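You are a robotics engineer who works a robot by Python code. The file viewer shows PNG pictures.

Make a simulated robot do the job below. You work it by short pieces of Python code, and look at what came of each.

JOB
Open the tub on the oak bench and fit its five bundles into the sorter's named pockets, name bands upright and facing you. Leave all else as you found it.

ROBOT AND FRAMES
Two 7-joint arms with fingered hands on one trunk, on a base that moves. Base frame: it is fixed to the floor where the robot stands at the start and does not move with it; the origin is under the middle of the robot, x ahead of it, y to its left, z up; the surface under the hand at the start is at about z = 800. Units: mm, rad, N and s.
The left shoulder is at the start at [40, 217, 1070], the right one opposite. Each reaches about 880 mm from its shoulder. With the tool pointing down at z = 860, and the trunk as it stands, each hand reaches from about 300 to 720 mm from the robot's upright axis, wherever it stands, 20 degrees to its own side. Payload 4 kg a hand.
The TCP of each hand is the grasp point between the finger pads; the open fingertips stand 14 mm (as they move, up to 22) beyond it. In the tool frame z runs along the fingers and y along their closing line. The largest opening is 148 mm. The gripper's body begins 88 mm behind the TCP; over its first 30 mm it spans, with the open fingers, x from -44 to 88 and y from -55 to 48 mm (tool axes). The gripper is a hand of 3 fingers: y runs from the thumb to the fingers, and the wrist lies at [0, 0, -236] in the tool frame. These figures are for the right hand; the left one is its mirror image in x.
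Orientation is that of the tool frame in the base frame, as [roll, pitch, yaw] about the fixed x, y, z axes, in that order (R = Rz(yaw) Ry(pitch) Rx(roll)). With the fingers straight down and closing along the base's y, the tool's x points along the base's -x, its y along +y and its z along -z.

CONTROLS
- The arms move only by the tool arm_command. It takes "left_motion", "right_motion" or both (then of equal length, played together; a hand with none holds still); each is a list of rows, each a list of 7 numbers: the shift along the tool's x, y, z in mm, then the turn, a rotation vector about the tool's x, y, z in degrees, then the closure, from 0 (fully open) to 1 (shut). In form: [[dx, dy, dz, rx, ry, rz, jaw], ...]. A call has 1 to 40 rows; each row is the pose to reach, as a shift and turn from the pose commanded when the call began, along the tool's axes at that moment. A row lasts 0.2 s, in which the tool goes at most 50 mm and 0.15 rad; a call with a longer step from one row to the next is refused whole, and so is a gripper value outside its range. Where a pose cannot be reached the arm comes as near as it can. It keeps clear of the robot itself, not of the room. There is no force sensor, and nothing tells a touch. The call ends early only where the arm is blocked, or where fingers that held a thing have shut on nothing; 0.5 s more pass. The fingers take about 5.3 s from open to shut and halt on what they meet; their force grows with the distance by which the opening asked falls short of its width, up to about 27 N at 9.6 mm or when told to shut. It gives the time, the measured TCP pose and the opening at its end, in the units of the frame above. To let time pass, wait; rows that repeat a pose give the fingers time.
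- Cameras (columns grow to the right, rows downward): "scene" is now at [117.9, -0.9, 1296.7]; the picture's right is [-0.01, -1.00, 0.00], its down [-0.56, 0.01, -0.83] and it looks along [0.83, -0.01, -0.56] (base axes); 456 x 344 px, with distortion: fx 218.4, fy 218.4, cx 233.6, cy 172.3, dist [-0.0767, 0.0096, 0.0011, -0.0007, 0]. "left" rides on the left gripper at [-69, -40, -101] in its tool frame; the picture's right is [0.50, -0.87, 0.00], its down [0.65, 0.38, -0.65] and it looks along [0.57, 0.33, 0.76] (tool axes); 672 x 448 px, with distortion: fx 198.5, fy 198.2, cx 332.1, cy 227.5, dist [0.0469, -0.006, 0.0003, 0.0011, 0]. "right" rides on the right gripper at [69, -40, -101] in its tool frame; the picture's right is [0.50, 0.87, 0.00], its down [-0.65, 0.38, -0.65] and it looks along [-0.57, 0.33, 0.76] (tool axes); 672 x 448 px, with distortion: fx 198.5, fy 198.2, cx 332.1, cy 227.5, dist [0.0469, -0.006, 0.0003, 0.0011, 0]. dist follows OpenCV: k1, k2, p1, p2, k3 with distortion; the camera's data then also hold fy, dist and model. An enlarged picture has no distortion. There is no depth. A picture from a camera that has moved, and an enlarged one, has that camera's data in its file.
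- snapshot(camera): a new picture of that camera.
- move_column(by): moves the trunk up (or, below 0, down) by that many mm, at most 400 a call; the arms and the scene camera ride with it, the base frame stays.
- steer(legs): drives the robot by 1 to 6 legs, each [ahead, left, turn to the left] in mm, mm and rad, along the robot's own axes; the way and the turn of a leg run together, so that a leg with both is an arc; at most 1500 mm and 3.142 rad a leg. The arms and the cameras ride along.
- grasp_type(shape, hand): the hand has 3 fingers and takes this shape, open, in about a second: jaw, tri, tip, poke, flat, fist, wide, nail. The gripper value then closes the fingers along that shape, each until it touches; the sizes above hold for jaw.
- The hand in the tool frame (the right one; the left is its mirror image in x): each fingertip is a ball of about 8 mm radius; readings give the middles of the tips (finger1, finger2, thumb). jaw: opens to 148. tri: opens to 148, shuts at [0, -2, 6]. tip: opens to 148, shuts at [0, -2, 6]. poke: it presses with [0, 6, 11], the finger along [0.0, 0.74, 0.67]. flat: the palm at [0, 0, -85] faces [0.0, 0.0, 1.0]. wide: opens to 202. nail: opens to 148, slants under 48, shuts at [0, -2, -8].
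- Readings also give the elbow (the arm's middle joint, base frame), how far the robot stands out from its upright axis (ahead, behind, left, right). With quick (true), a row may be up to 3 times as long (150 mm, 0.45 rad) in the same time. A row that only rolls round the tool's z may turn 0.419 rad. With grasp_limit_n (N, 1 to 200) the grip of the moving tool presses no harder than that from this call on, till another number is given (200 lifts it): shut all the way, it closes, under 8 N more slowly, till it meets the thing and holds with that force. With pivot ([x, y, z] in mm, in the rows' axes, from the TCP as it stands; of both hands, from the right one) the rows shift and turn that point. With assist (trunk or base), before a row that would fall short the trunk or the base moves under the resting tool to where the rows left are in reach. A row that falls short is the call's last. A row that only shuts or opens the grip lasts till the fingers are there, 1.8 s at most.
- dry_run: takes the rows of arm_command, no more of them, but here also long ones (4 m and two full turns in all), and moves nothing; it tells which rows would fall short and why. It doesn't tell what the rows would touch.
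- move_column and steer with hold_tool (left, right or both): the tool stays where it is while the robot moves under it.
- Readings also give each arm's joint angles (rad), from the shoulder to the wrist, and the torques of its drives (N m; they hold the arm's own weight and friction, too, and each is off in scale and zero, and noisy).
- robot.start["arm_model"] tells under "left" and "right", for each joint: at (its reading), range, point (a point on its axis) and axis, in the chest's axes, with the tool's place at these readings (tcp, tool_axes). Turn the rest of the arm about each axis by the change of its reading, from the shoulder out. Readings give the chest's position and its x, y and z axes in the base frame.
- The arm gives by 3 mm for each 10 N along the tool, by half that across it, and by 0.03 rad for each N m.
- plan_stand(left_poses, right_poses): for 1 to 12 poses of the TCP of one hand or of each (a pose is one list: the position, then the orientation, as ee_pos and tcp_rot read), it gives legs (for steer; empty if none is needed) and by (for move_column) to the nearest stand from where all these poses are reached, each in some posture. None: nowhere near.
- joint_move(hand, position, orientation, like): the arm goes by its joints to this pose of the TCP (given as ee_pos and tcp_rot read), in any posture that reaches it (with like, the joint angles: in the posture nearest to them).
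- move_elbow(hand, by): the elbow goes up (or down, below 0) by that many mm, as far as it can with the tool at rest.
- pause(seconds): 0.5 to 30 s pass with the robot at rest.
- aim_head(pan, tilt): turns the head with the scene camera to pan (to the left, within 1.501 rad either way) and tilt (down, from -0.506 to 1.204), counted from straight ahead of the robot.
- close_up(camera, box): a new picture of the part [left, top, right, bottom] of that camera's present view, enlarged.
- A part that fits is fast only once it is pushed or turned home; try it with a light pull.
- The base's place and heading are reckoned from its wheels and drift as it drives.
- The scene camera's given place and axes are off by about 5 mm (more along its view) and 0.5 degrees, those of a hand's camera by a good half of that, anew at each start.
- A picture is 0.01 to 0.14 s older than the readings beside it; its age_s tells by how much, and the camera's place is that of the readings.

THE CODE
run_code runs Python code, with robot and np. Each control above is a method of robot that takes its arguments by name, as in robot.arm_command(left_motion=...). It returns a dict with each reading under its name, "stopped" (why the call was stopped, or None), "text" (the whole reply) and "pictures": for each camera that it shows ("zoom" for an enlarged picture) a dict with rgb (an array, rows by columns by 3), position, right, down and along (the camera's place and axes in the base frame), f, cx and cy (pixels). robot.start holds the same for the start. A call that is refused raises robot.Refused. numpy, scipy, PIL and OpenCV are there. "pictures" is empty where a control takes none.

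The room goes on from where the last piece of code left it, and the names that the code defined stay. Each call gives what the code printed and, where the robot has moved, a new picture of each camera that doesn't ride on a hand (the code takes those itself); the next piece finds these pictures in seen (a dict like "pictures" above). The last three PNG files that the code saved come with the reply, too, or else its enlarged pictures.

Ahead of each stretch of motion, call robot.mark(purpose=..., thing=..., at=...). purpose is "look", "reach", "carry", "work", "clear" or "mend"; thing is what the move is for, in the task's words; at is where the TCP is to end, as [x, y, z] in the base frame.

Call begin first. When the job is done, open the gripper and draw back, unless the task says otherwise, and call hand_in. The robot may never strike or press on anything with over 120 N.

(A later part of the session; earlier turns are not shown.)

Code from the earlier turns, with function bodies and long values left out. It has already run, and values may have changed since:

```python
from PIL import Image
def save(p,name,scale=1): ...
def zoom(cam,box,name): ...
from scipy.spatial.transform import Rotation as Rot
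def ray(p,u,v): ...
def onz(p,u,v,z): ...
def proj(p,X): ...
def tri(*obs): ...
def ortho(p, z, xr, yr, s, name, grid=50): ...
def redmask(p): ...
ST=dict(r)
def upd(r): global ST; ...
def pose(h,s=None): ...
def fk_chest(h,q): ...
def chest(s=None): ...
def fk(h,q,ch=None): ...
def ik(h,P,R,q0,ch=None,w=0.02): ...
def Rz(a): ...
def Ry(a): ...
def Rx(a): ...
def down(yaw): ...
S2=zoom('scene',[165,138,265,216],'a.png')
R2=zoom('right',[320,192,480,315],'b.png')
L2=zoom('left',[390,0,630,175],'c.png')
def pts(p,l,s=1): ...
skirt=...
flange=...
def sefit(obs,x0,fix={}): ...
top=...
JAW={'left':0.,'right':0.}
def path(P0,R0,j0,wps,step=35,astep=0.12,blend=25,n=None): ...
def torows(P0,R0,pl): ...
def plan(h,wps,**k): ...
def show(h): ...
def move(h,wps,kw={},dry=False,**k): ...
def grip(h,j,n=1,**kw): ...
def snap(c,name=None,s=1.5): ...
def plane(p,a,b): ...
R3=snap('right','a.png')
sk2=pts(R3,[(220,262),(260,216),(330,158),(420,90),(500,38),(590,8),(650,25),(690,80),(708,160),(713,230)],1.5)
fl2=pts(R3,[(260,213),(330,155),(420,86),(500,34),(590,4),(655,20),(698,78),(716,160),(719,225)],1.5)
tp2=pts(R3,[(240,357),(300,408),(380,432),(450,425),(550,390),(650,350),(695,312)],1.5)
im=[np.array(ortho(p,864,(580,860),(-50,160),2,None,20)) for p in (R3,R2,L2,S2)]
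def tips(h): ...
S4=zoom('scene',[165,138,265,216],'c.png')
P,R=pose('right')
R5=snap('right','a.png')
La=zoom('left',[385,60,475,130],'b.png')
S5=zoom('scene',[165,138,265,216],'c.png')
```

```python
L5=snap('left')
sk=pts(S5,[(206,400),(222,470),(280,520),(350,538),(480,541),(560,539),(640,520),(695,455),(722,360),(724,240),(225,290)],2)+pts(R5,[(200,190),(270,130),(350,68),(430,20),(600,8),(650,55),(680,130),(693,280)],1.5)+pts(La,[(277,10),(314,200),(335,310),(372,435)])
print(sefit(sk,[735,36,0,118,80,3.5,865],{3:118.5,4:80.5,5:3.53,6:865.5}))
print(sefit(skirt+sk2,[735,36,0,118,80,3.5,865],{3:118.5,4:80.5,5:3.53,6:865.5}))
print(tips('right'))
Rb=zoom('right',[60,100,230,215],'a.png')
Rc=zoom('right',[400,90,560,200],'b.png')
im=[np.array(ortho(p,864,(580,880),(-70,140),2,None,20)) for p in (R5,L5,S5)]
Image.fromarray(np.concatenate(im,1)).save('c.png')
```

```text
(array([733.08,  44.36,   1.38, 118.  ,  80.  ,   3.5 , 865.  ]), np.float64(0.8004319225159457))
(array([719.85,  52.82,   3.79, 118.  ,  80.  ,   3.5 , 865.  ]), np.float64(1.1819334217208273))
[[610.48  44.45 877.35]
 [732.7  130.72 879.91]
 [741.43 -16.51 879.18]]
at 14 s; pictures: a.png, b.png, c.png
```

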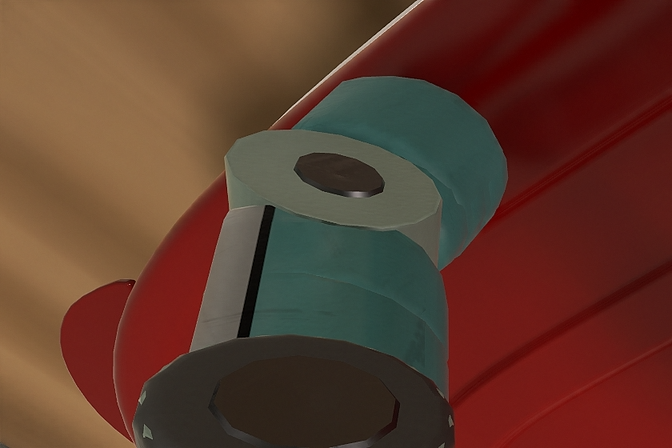

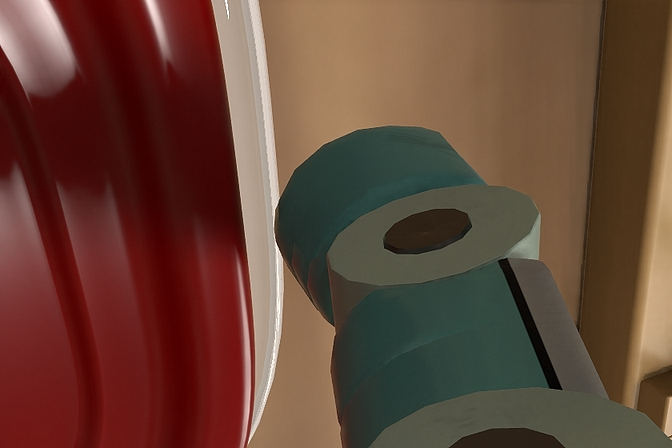

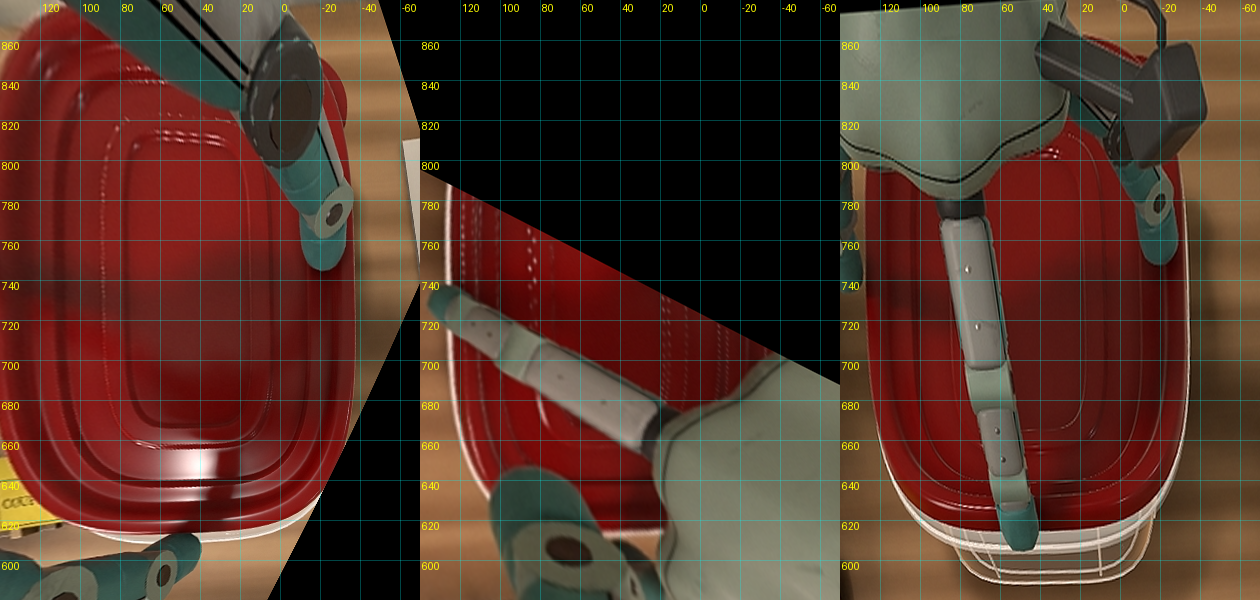

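```python
robot.mark(purpose='mend',thing="the tub's lid",at=[685,43,864])
P,R=pose('right')
move('right',[(P+[-3,-3,7],R,0.1),([685,43,882],down(31.6),0.0),([685,43,863],down(31.6),0.02)],step=8,blend=5)
print(tips('right'))
grip('right',0.15,grasp_limit_n=20)
print(tips('right'))
R6=snap('right','a.png')
La=zoom('left',[385,60,475,130],'b.png')
S6=zoom('scene',[165,138,265,216],'c.png'); save(S6,'c.png',2)
```

```text
right t 16.0 stop None [685.4, 40.6, 860.0] [ 179.16   -0.63 -148.57] gap 201.7 [[93.4, 54.8, -11.7], [-94.0, 53.6, -9.1], [0.4, -108.6, -11.7]] 
  q [1.719, 0.051, -1.716, 1.286, -1.932, 1.782, 1.756] tau [20.56, -0.23, 6.01, -1.68, -0.01, -0.01, 0.02] chest [166.2, -42.5, 1068.3]
[[577.34  38.58 873.53]
 [737.81 135.29 868.85]
 [741.87 -52.35 870.12]]
right t 17.4 stop None [686.1, 42.4, 862.2] [ 179.05   -0.4  -148.74] gap 169.3 [[72.1, 40.8, 2.4], [-82.1, 50.2, -4.2], [0.1, -99.2, -4.5]] 
  q [1.719, 0.052, -1.712, 1.288, -1.932, 1.78, 1.759] tau [19.89, 0.21, 5.47, -1.47, 0.11, 0.15, -0.06] chest [166.0, -42.5, 1068.3]
[[603.27  39.89 860.98]
 [730.3  127.87 866.66]
 [737.54 -42.49 865.05]]
at 17 s; pictures: scene, a.png, b.png, c.png
```

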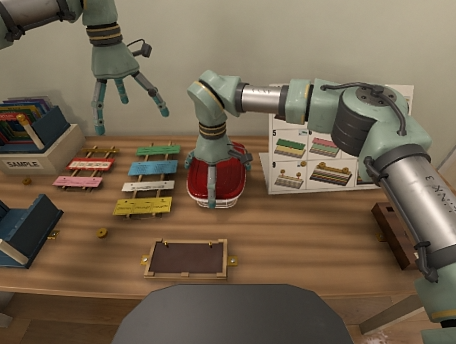

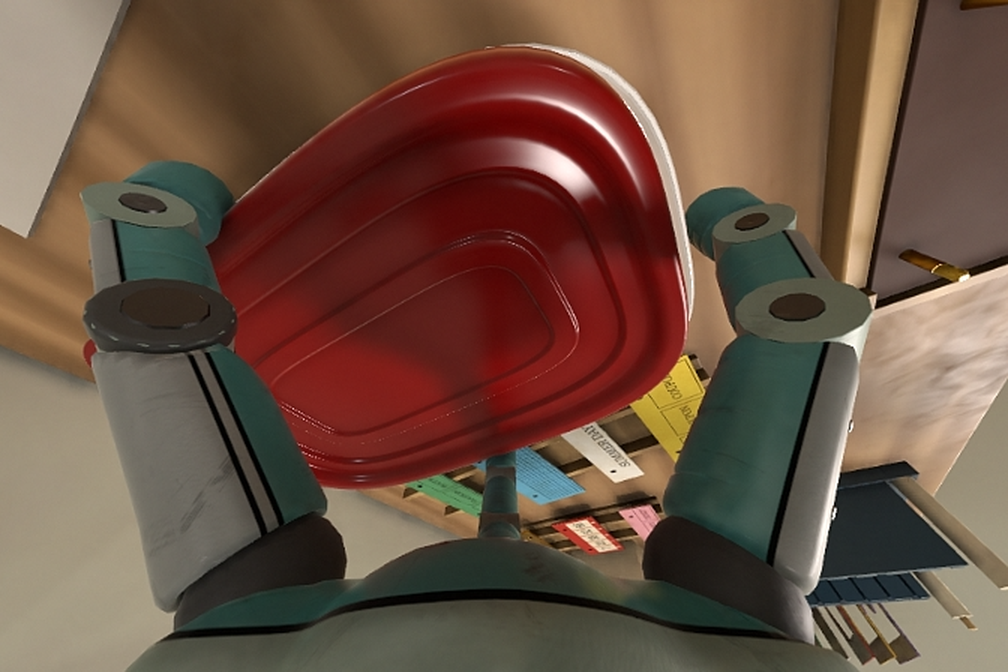

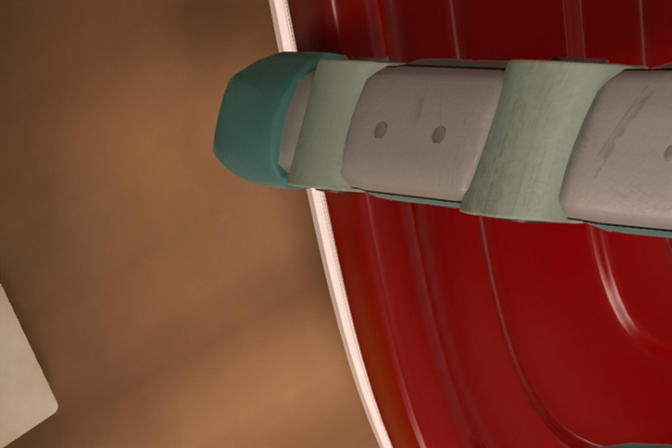

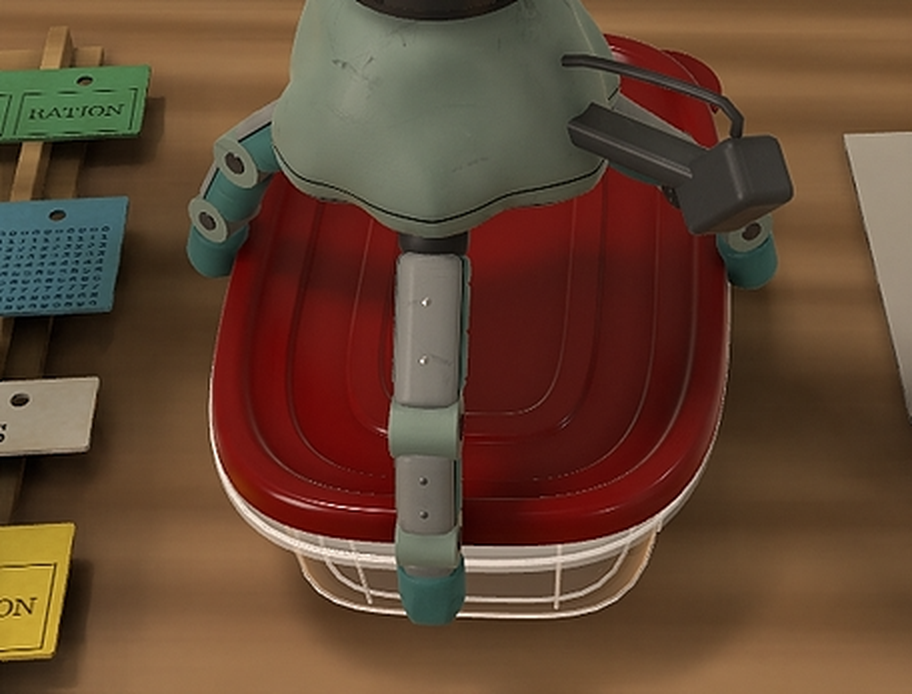

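```python
CMD={'left':pose('left'),'right':(np.array([685.4,40.6,860.0]),Rot.from_euler('xyz',[179.16,-0.63,-148.57],degrees=True).as_matrix())}
def sync(h): CMD[h]=pose(h)
def plan(h,wps,**k): return path(*CMD[h],JAW[h],wps,**k)
def move(h,wps,kw={},dry=False,free=False,**k):
    if free: sync(h)
    pl=plan(h,wps,**k);rows=torows(*CMD[h],pl)
    if dry: print(len(rows),robot.dry_run(**{h+'_motion':rows})['text']);return pl
    r=upd(robot.arm_command(**{h+'_motion':rows},**kw));JAW[h]=rows[-1][6];CMD[h]=pl[-1][:2]
    if r['stopped']: sync(h);print(r['text'][:600])
    show(h);return r
robot.mark(purpose='work',thing="the tub's lid",at=[685,41,872])
P,R=CMD['right']
move('right',[(P+[0,0,12],R)],step=4)
print(tips('right'))
R7=snap('right','a.png')
La=zoom('left',[385,60,475,130],'b.png')
S7=zoom('scene',[165,138,265,216],'c.png'); save(S7,'c.png',2)
```

```text
right t 19.2 stop None [685.8, 41.7, 873.2] [ 179.05   -0.63 -148.8 ] gap 167.6 [[64.9, 37.3, 6.1], [-80.4, 50.6, -2.1], [0.7, -97.1, -3.8]] 
  q [1.74, 0.049, -1.71, 1.278, -1.918, 1.803, 1.74] tau [21.25, -0.72, 6.0, -2.02, 0.09, -0.03, -0.07] chest [166.3, -42.6, 1068.3]
[[610.87  40.03 868.43]
 [728.4  126.61 875.25]
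 [735.55 -41.75 875.4 ]]
at 19 s; pictures: scene, a.png, b.png, c.png
```

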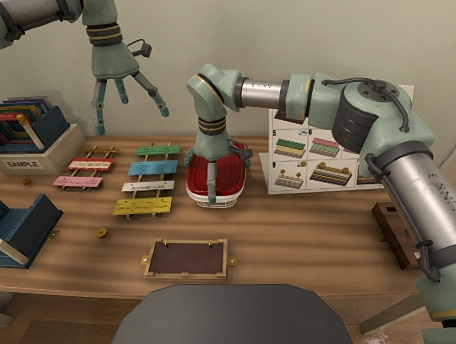

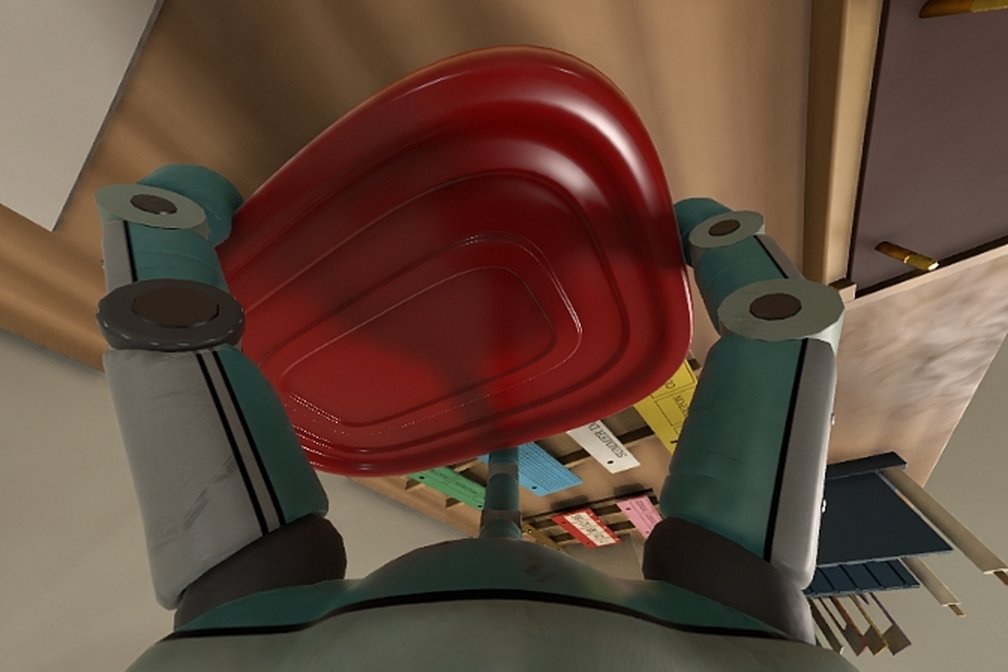

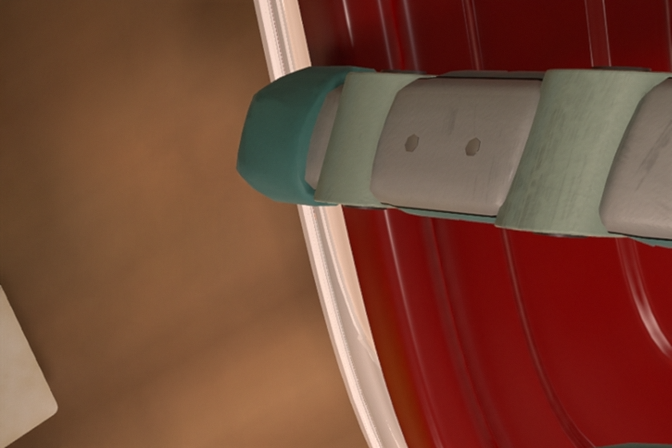

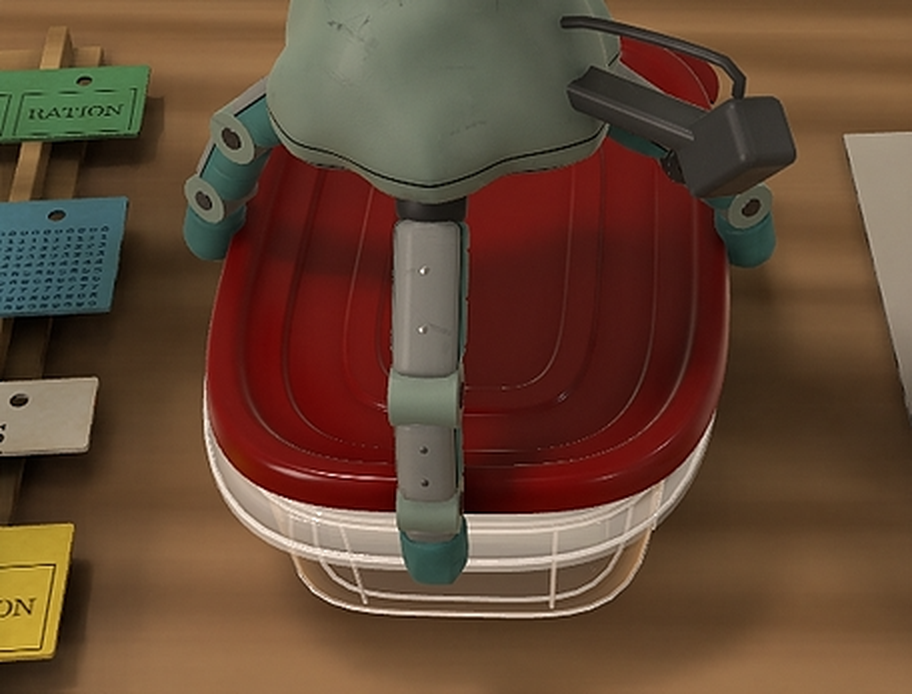

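```python
robot.mark(purpose='carry',thing="the tub's lid",at=[528,-272,805])
P,R=CMD['right']
move('right',[(P+[0,0,30],R),([570,20,903],R),([535,-90,890],R),([528,-270,840],Rz(2.5)@Ry(3)@R)],step=24,blend=24)
print(tips('right'))
R8=snap('right','a.png')
L8=zoom('left',[390,0,640,175],'b.png');save(L8,'b.png',1.5)
S8=zoom('scene',[172,136,265,210],'c.png'); save(S8,'c.png',2.5)
```

```text
right t 25.0 stop None [528.5, -269.8, 839.6] [ 177.9    -2.98 -146.16] gap 161.9 [[64.9, 38.0, 6.6], [-81.3, 49.1, -2.1], [-0.6, -96.4, -2.3]] 
  q [1.751, 1.012, -1.763, 2.316, -2.03, 1.798, 1.78] tau [13.1, -2.57, 5.97, -1.06, 0.12, 0.02, 0.05] chest [165.9, -44.7, 1067.0]
[[ 453.16 -274.3   837.77]
 [ 568.83 -183.78  839.26]
 [ 582.64 -349.59  838.34]]
at 25 s; pictures: scene, a.png, b.png, c.png
```

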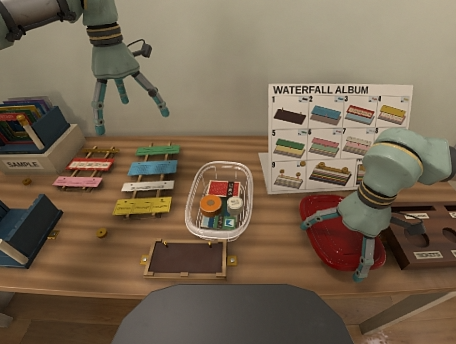

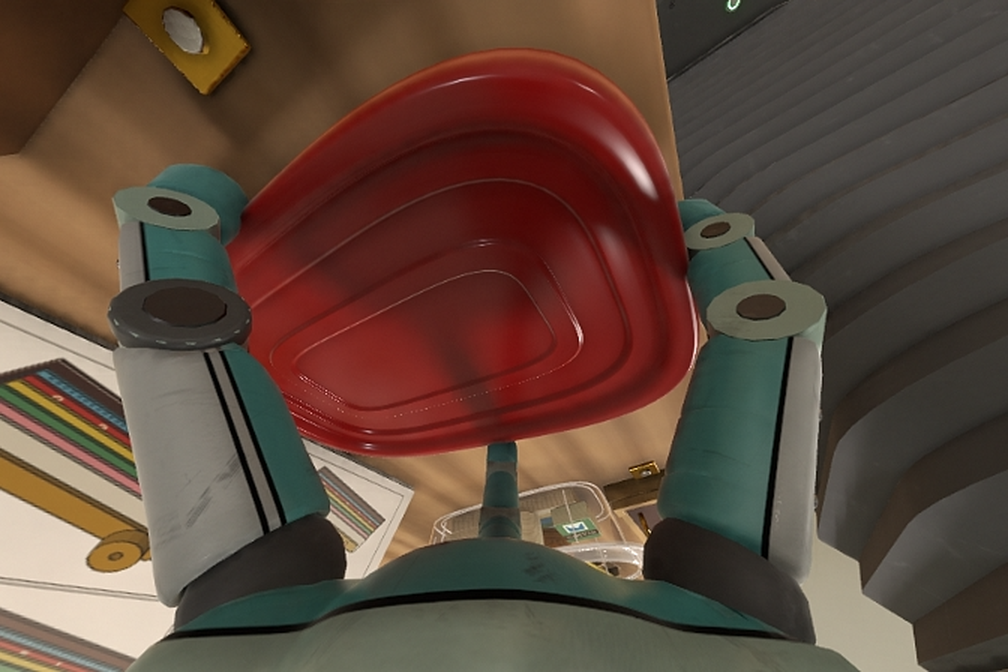

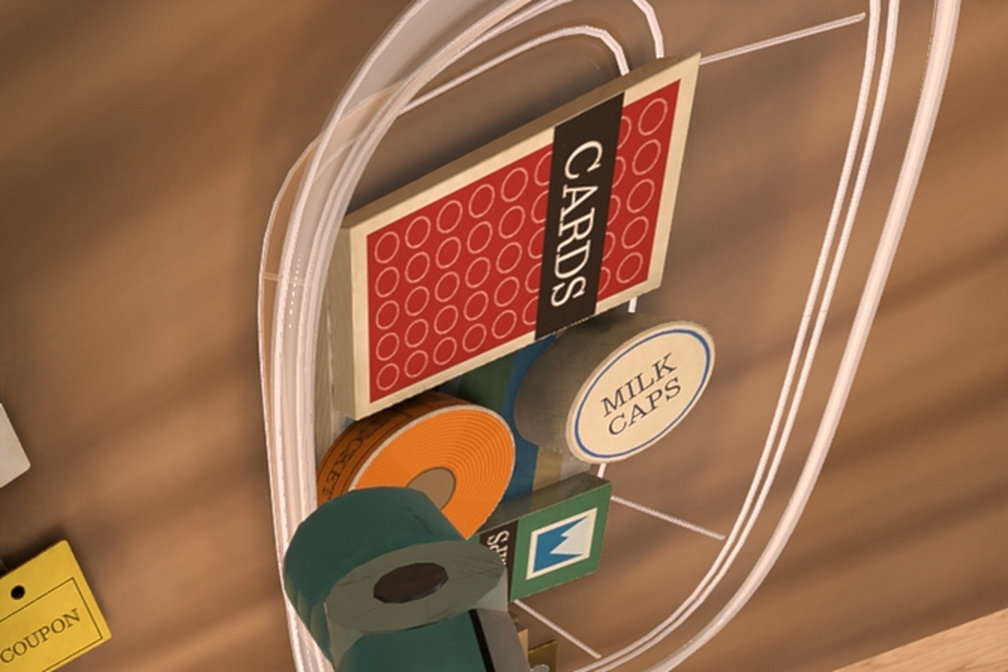

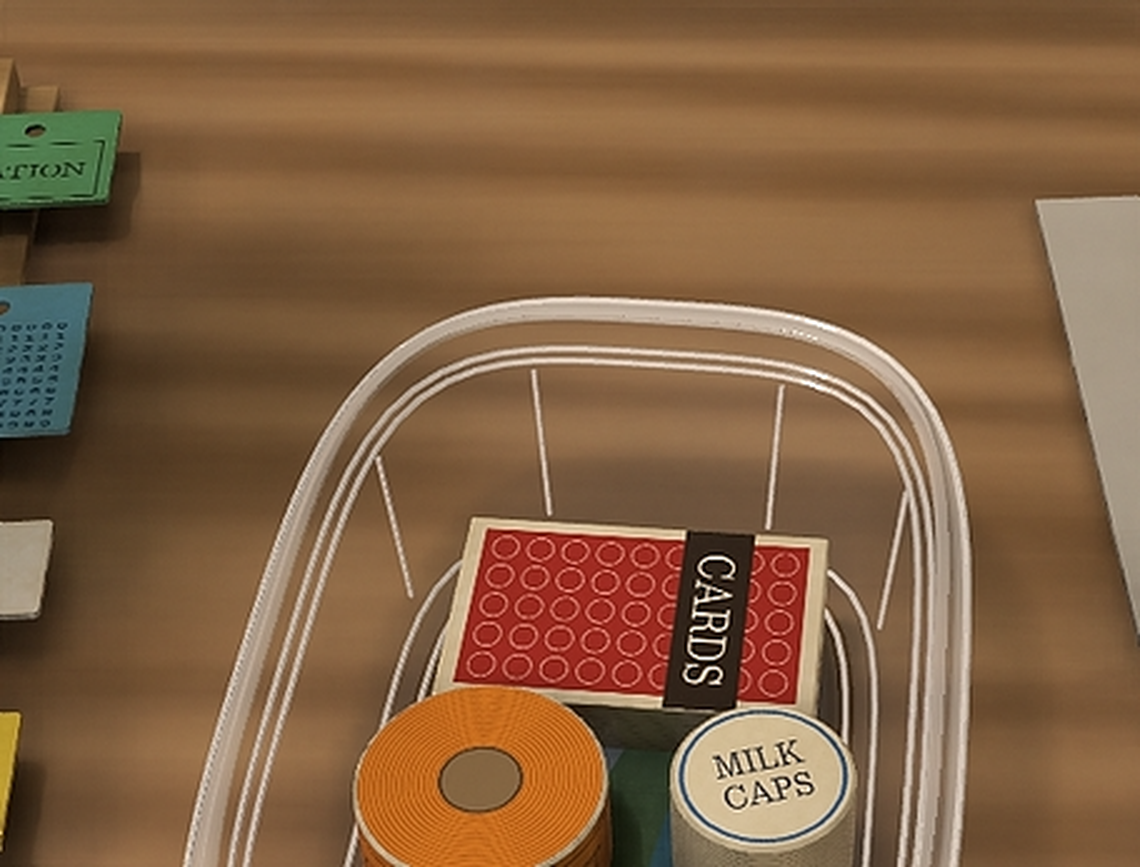

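```python
S9=zoom('scene',[280,170,420,290],'a.png'); save(S9,'a.png',2)
S8=zoom('scene',[160,155,280,246],'b.png'); save(S8,'b.png',2.5)
S10=zoom('scene',[135,215,245,290],'c.png'); save(S10,'c.png',2)
```

```text
at 25 s; pictures: a.png, b.png, c.png
```

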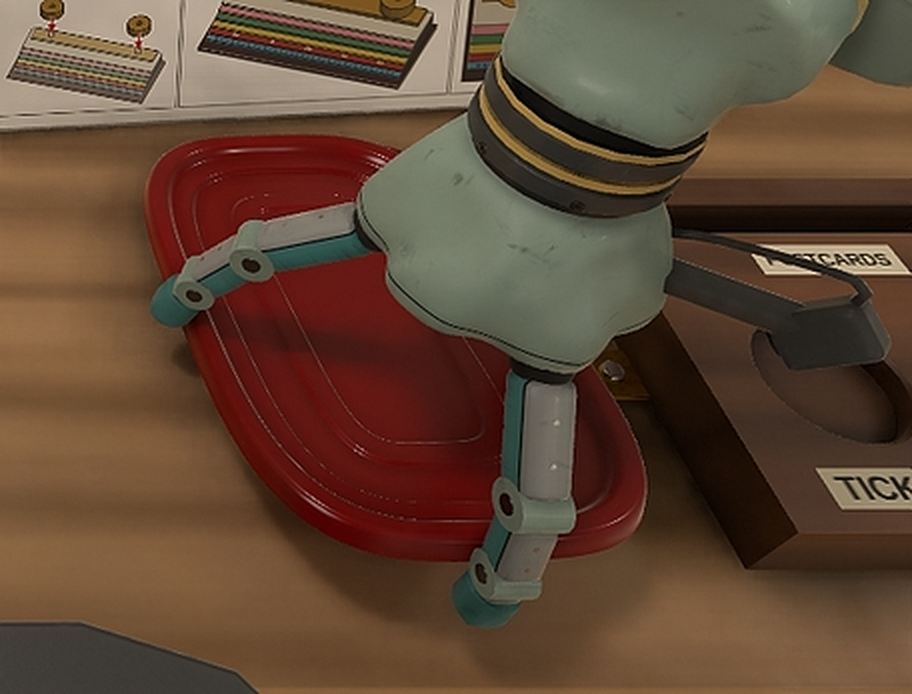

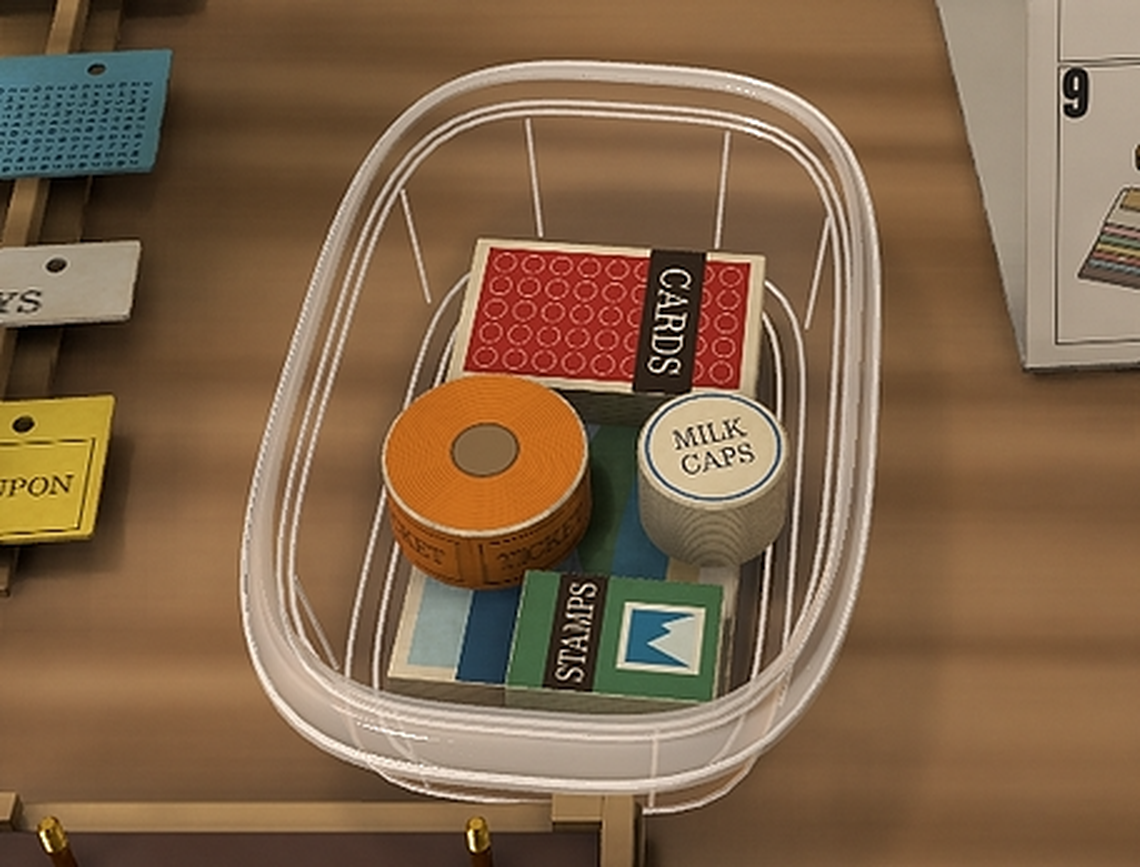

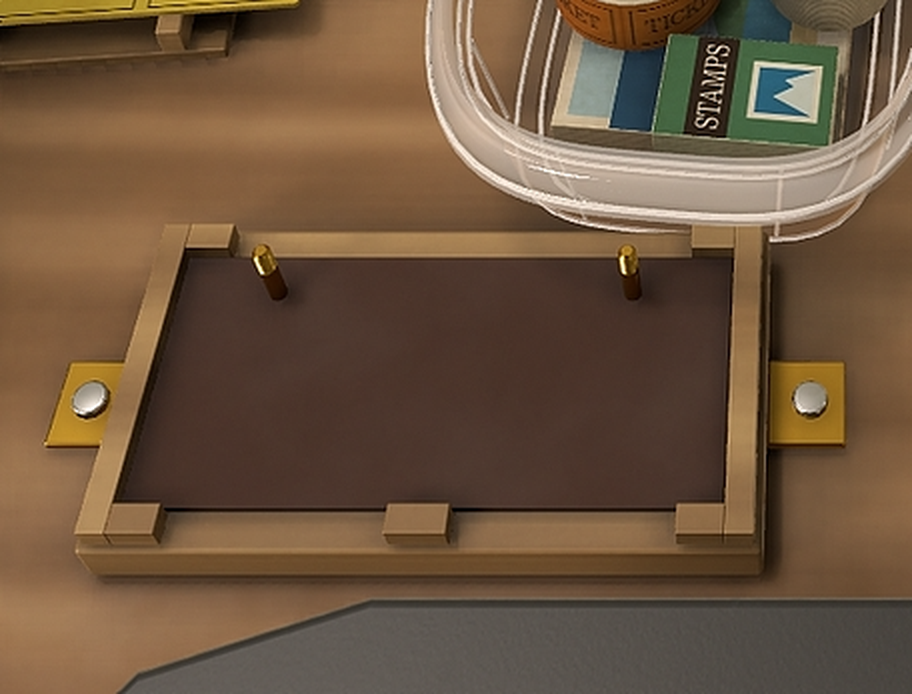

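```python
P,R=CMD['right'];t1=tips('right')[0]
Rd=Ry(-4.5);P2=t1+Rd@(P-t1)+[0,0,810-t1[2]]
print(P2)
move('right',[(P+[0,0,-7],R),(P2,Rd@R)],step=7,blend=5)
print(tips('right'))
robot.mark(purpose='clear',thing="the tub's lid",at=[528,-260,900])
grip('right',0.02)
R9=snap('right','a.png')
```

```text
[ 527.59 -270.    818.09]
right t 26.6 stop None [527.7, -270.9, 817.7] [ 179.97    0.63 -145.82] gap 167.9 [[76.8, 43.9, 2.6], [-82.7, 50.2, -1.4], [0.4, -98.3, -2.5]] 
  q [1.695, 1.031, -1.778, 2.379, -2.147, 1.74, 1.855] tau [12.5, -1.26, 5.22, -0.62, 0.02, -0.08, 0.01] chest [165.8, -44.8, 1067.0]
[[ 439.53 -277.71  814.28]
 [ 567.89 -182.92  820.04]
 [ 582.58 -352.46  820.14]]
right t 28.2 stop None [527.9, -270.8, 817.9] [ 179.97    0.74 -145.82] gap 196.6 [[93.5, 53.2, -10.8], [-92.6, 54.3, -10.6], [0.6, -107.3, -12.5]] 
  q [1.695, 1.031, -1.778, 2.379, -2.149, 1.74, 1.855] tau [12.95, -1.64, 5.4, -0.38, 0.11, 0.06, 0.01] chest [165.8, -44.8, 1067.0]
at 28 s; pictures: scene, a.png
```

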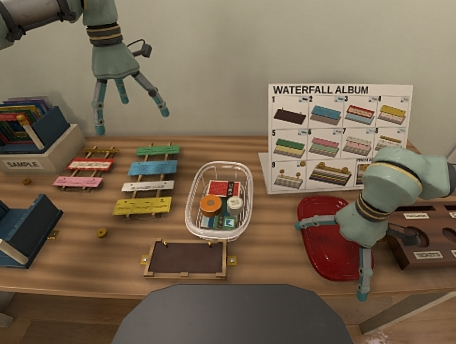

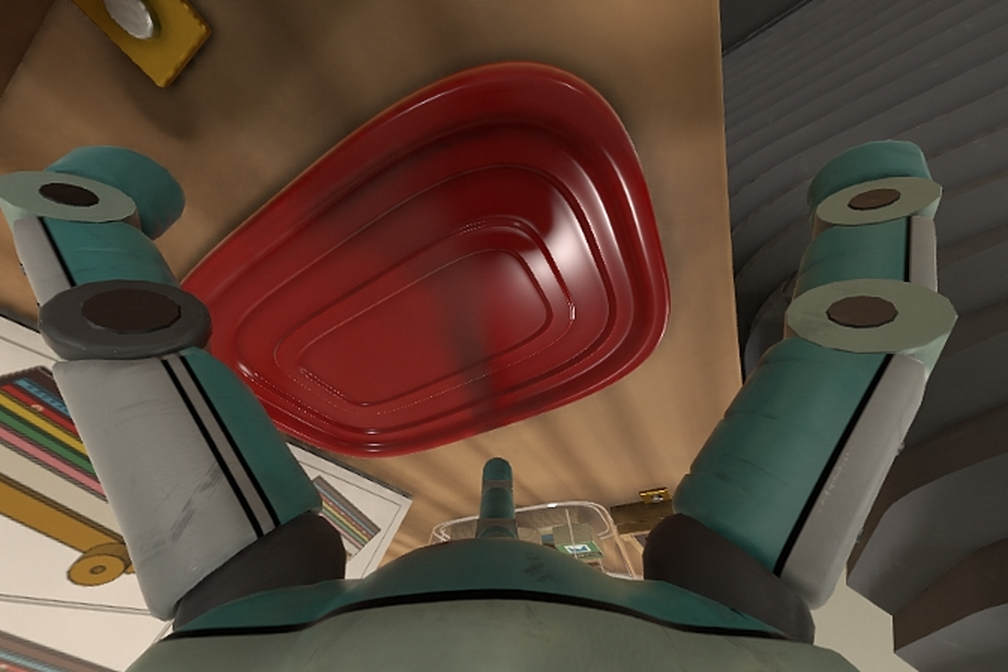

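```python
L8=zoom('left',[440,0,600,170],'b.png');save(L8,'b.png',1.5)
S8=zoom('scene',[186,176,260,232],'a.png'); save(S8,'a.png',2.5)
print(L8['rgb'].shape)
Rt=zoom('right',[285,320,430,380],'c.png')
Image.open('c.png').rotate(180).resize((1008,672)).save('c.png')
```

```text
(448, 672, 3)
at 28 s; pictures: b.png, a.png, c.png
```

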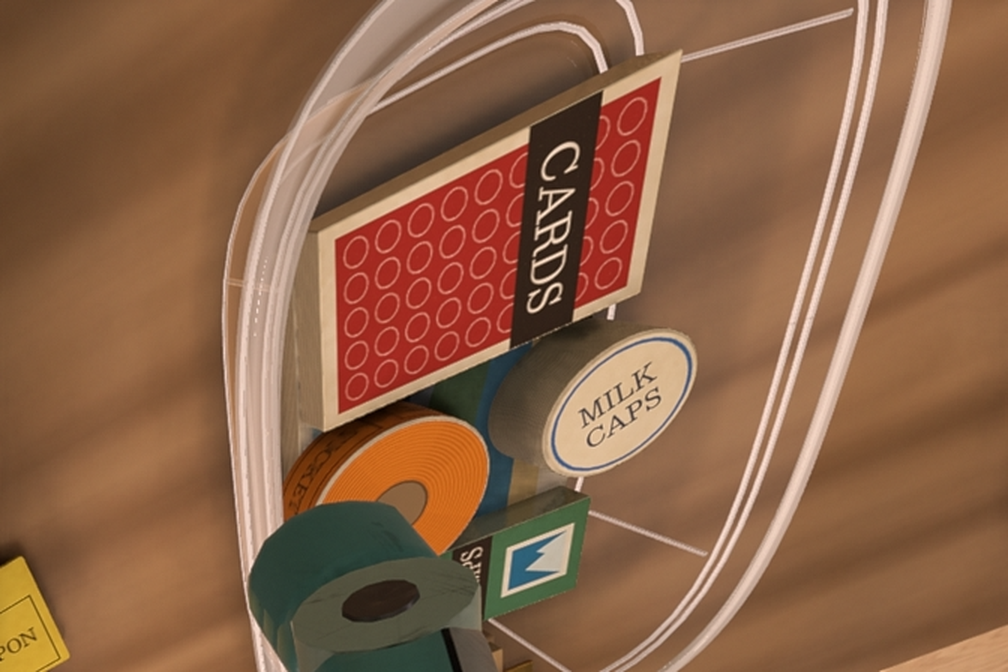

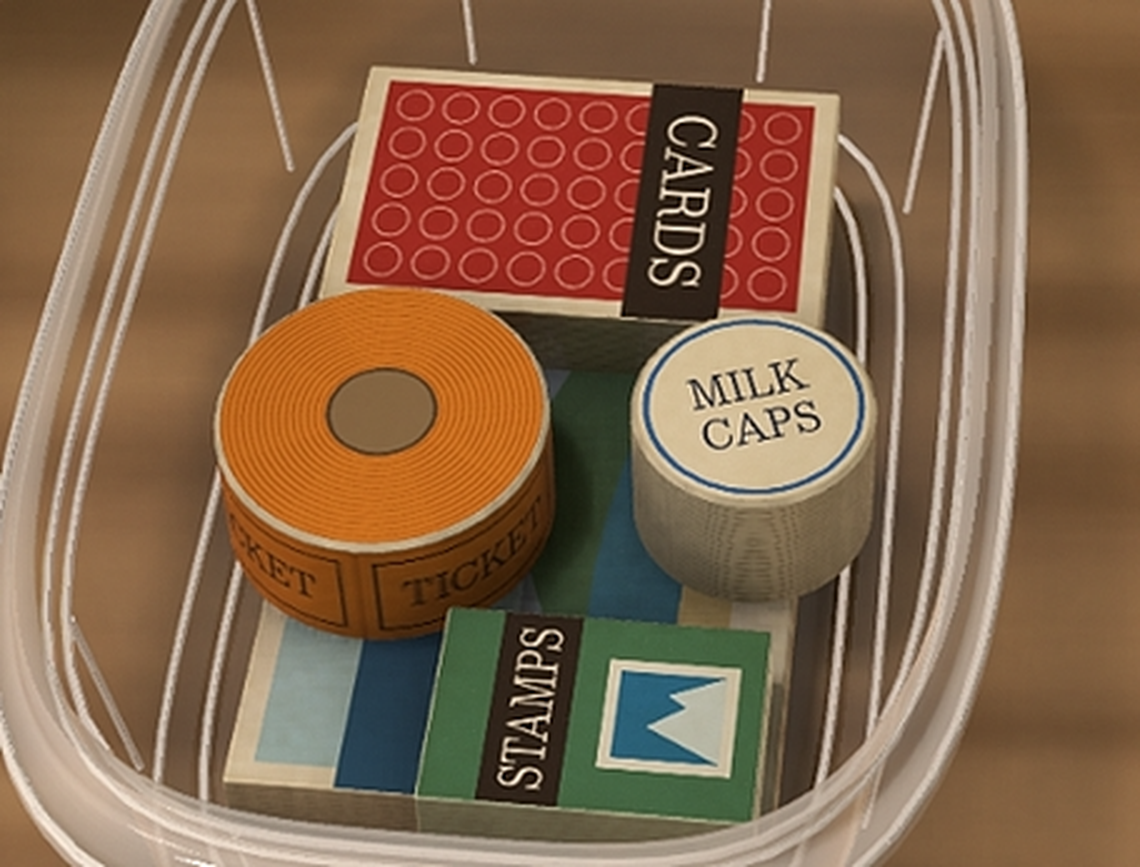

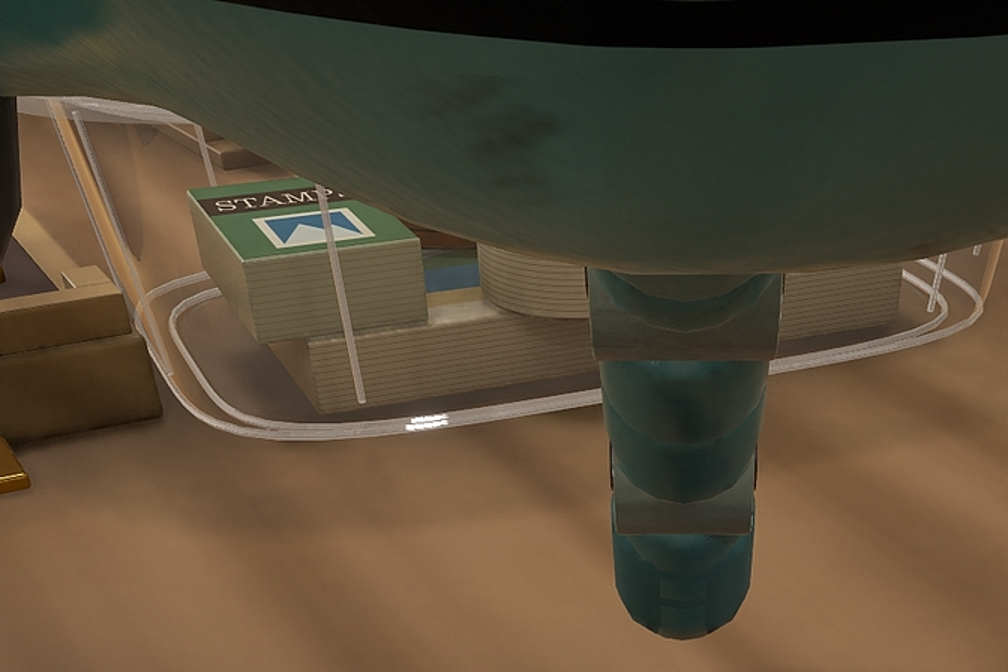

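```python
s=lambda u,v:(S8,u/2.5,v/2.5); l=lambda u,v:(L8,u/1.5,v/1.5); rt=lambda u,v:(Rt,671-u/1.5,447-v/1.5)
for n,o in dict(cardFL=(s(371,67),l(317,232)),cardFR=(s(838,94),l(682,50)),bandNL=(s(621,316),l(510,349)),bandNR=(s(719,318),l(573,322)),
  milk=(s(754,406),l(621,402)),tick=(s(382,411),l(401,505)),stFR=(s(770,632),l(589,495),rt(419,239)),stNR=(s(753,822),l(575,588),rt(242,260)),stNL=(s(416,796),rt(187,188)),
  ribRfar=(s(941,33),l(852,12))).items(): print(n,tri(*o))
print('card',[onz(*l(*uv),836) for uv in [(317,232),(682,50),(639,292),(324,431)]])
def onplane(o3,n,c):
    o,d=ray(*o3);n=np.array(n,float);return o+d*(c-n@o)/(n@d)
print('stamp bottom',onplane(rt(256,345),[0,1,0],-26),onplane(rt(242,260),[0,1,0],-26),onplane(rt(428,318),[0,1,0],-26),onplane(rt(419,239),[0,1,0],-26))
print('post',onplane(rt(307,343),[0,1,0],-28),onplane(rt(318,412),[0,1,0],-28),onplane(rt(897,318),[0,1,0],-28),onz(*s(223,781),818))
im=[np.array(ortho(p,z,(490,760),(-80,110),2.6,None,20)) for p,z in ((S8,836),(L8,836),(zoom('scene',[160,155,280,246],'a.png'),871))]
Image.fromarray(np.concatenate(im,1)).save('a.png')
```

```text
cardFL (array([710.57,  64.62, 830.89]), [0.8, 0.8])
cardFR (array([709.52, -23.83, 831.18]), [0.5, 0.5])
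bandNL (array([652.64,  11.19, 831.12]), [0.9, 0.9])
bandNR (array([652.65,  -5.78, 831.73]), [0.5, 0.5])
milk (array([625.81, -14.47, 842.04]), [1.3, 1.3])
tick (array([621.19,  47.41, 840.88]), [1.7, 1.7])
stFR (array([590.71, -18.95, 830.44]), [2.3, 0.2, 2.2])
stNR (array([554.72, -18.58, 831.01]), [2.0, 0.3, 1.8])
stNL (array([555.64,  34.22, 831.23]), [2.2, 2.2])
ribRfar (array([705.2 , -42.57, 853.27]), [0.8, 0.8])
card [array([712.21,  66.16, 836.  ]), array([710.96, -20.81, 836.  ]), array([654.82, -20.2 , 836.  ]), array([655.64,  66.36, 836.  ])]
stamp bottom [554.25 -26.   819.31] [554.79 -26.   833.99] [590.41 -26.   819.46] [590.42 -26.   833.53]
post [564.04 -28.   818.93] [563.84 -28.   806.01] [705.03 -28.   805.25] [561.74  67.37 818.  ]
at 28 s; pictures: a.png
```

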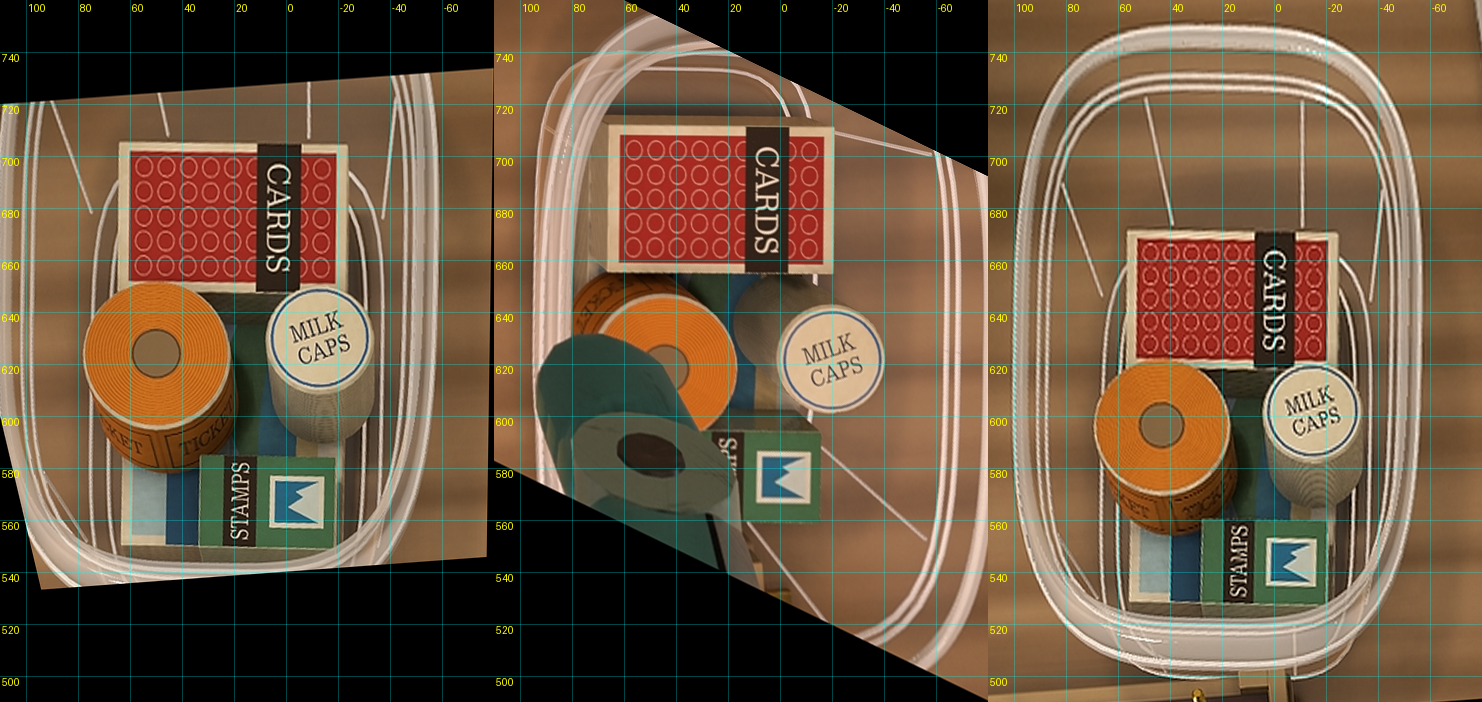

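```python
robot.mark(purpose='reach',thing="the tickets bundle",at=[621,47,838])
sync('right');P,R=CMD['right']
W=[(P+[8,0,60],R),([560,-150,925],down(60)),([618,42,915],down(102))]
move('right',W,dry=True)
move('right',W)
upd(robot.grasp_type(shape='jaw',hand='right'));JAW['right']=0;show('right')
R10=snap('right','a.png')
```

```text
14 every row is in reach
right fingertips at the last pose, as now bent (base frame): [[585.0, -58.0, 925.0], [547.0, 124.0, 923.0], [723.0, 66.0, 926.0]]
right t 32.3 stop None [619.3, 43.1, 914.3] [179.97  -0.29 -78.09] gap 196.5 [[93.5, 53.2, -10.8], [-92.6, 54.3, -10.6], [0.6, -107.3, -12.5]] 
  q [1.868, 0.08, -1.71, 1.552, -1.824, 1.772, 0.75] tau [19.26, 1.45, 6.57, -1.96, 0.05, -0.06, -0.04] chest [166.2, -42.8, 1069.4]
right t 33.2 stop None [619.4, 43.0, 914.3] [179.97  -0.29 -78.09] gap 147.8 [[72.4, 41.3, 5.0], [-72.5, 42.1, 4.7], [0.4, -81.7, 6.1]] 
  q [1.868, 0.08, -1.71, 1.552, -1.824, 1.772, 0.749] tau [19.75, 0.53, 6.33, -2.69, 0.09, 0.07, -0.05] chest [166.2, -42.8, 1069.4]
at 33 s; pictures: scene, a.png
```

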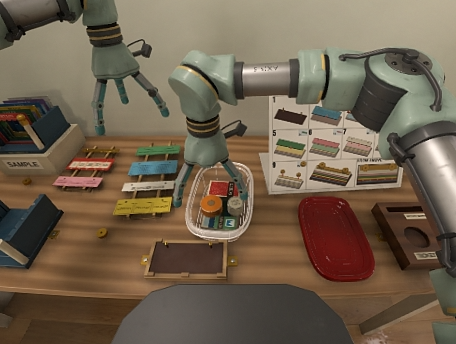

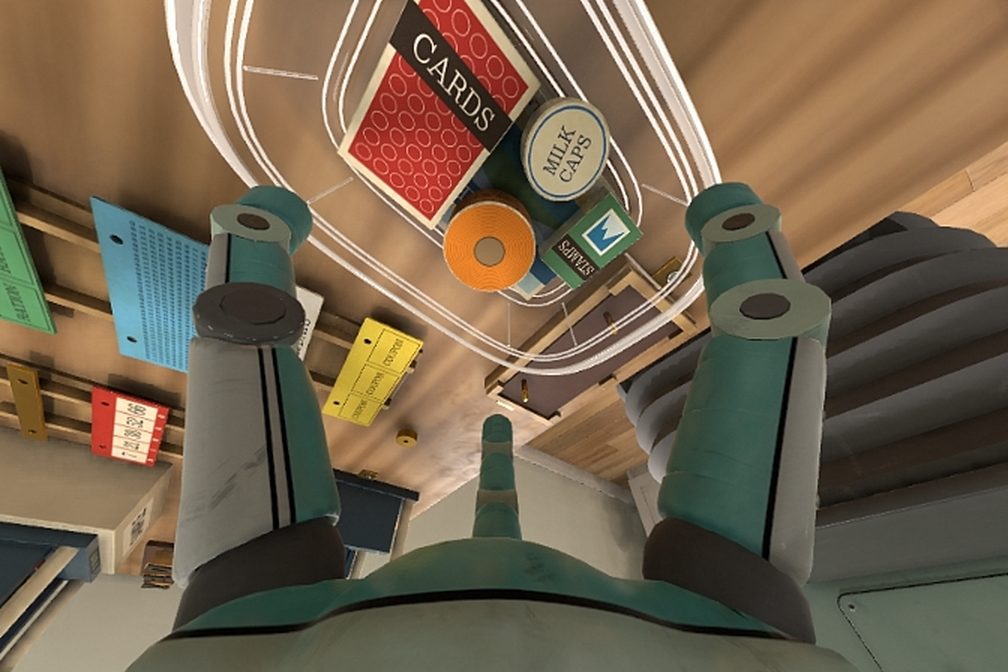

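```python
R11=zoom('right',[280,55,440,205],'a.png');save(R11,'a.png',2)
R12=zoom('right',[215,0,375,160],'b.png');save(R12,'b.png',2)
ST11=dict(ST)
```

```text
at 33 s; pictures: a.png, b.png
```

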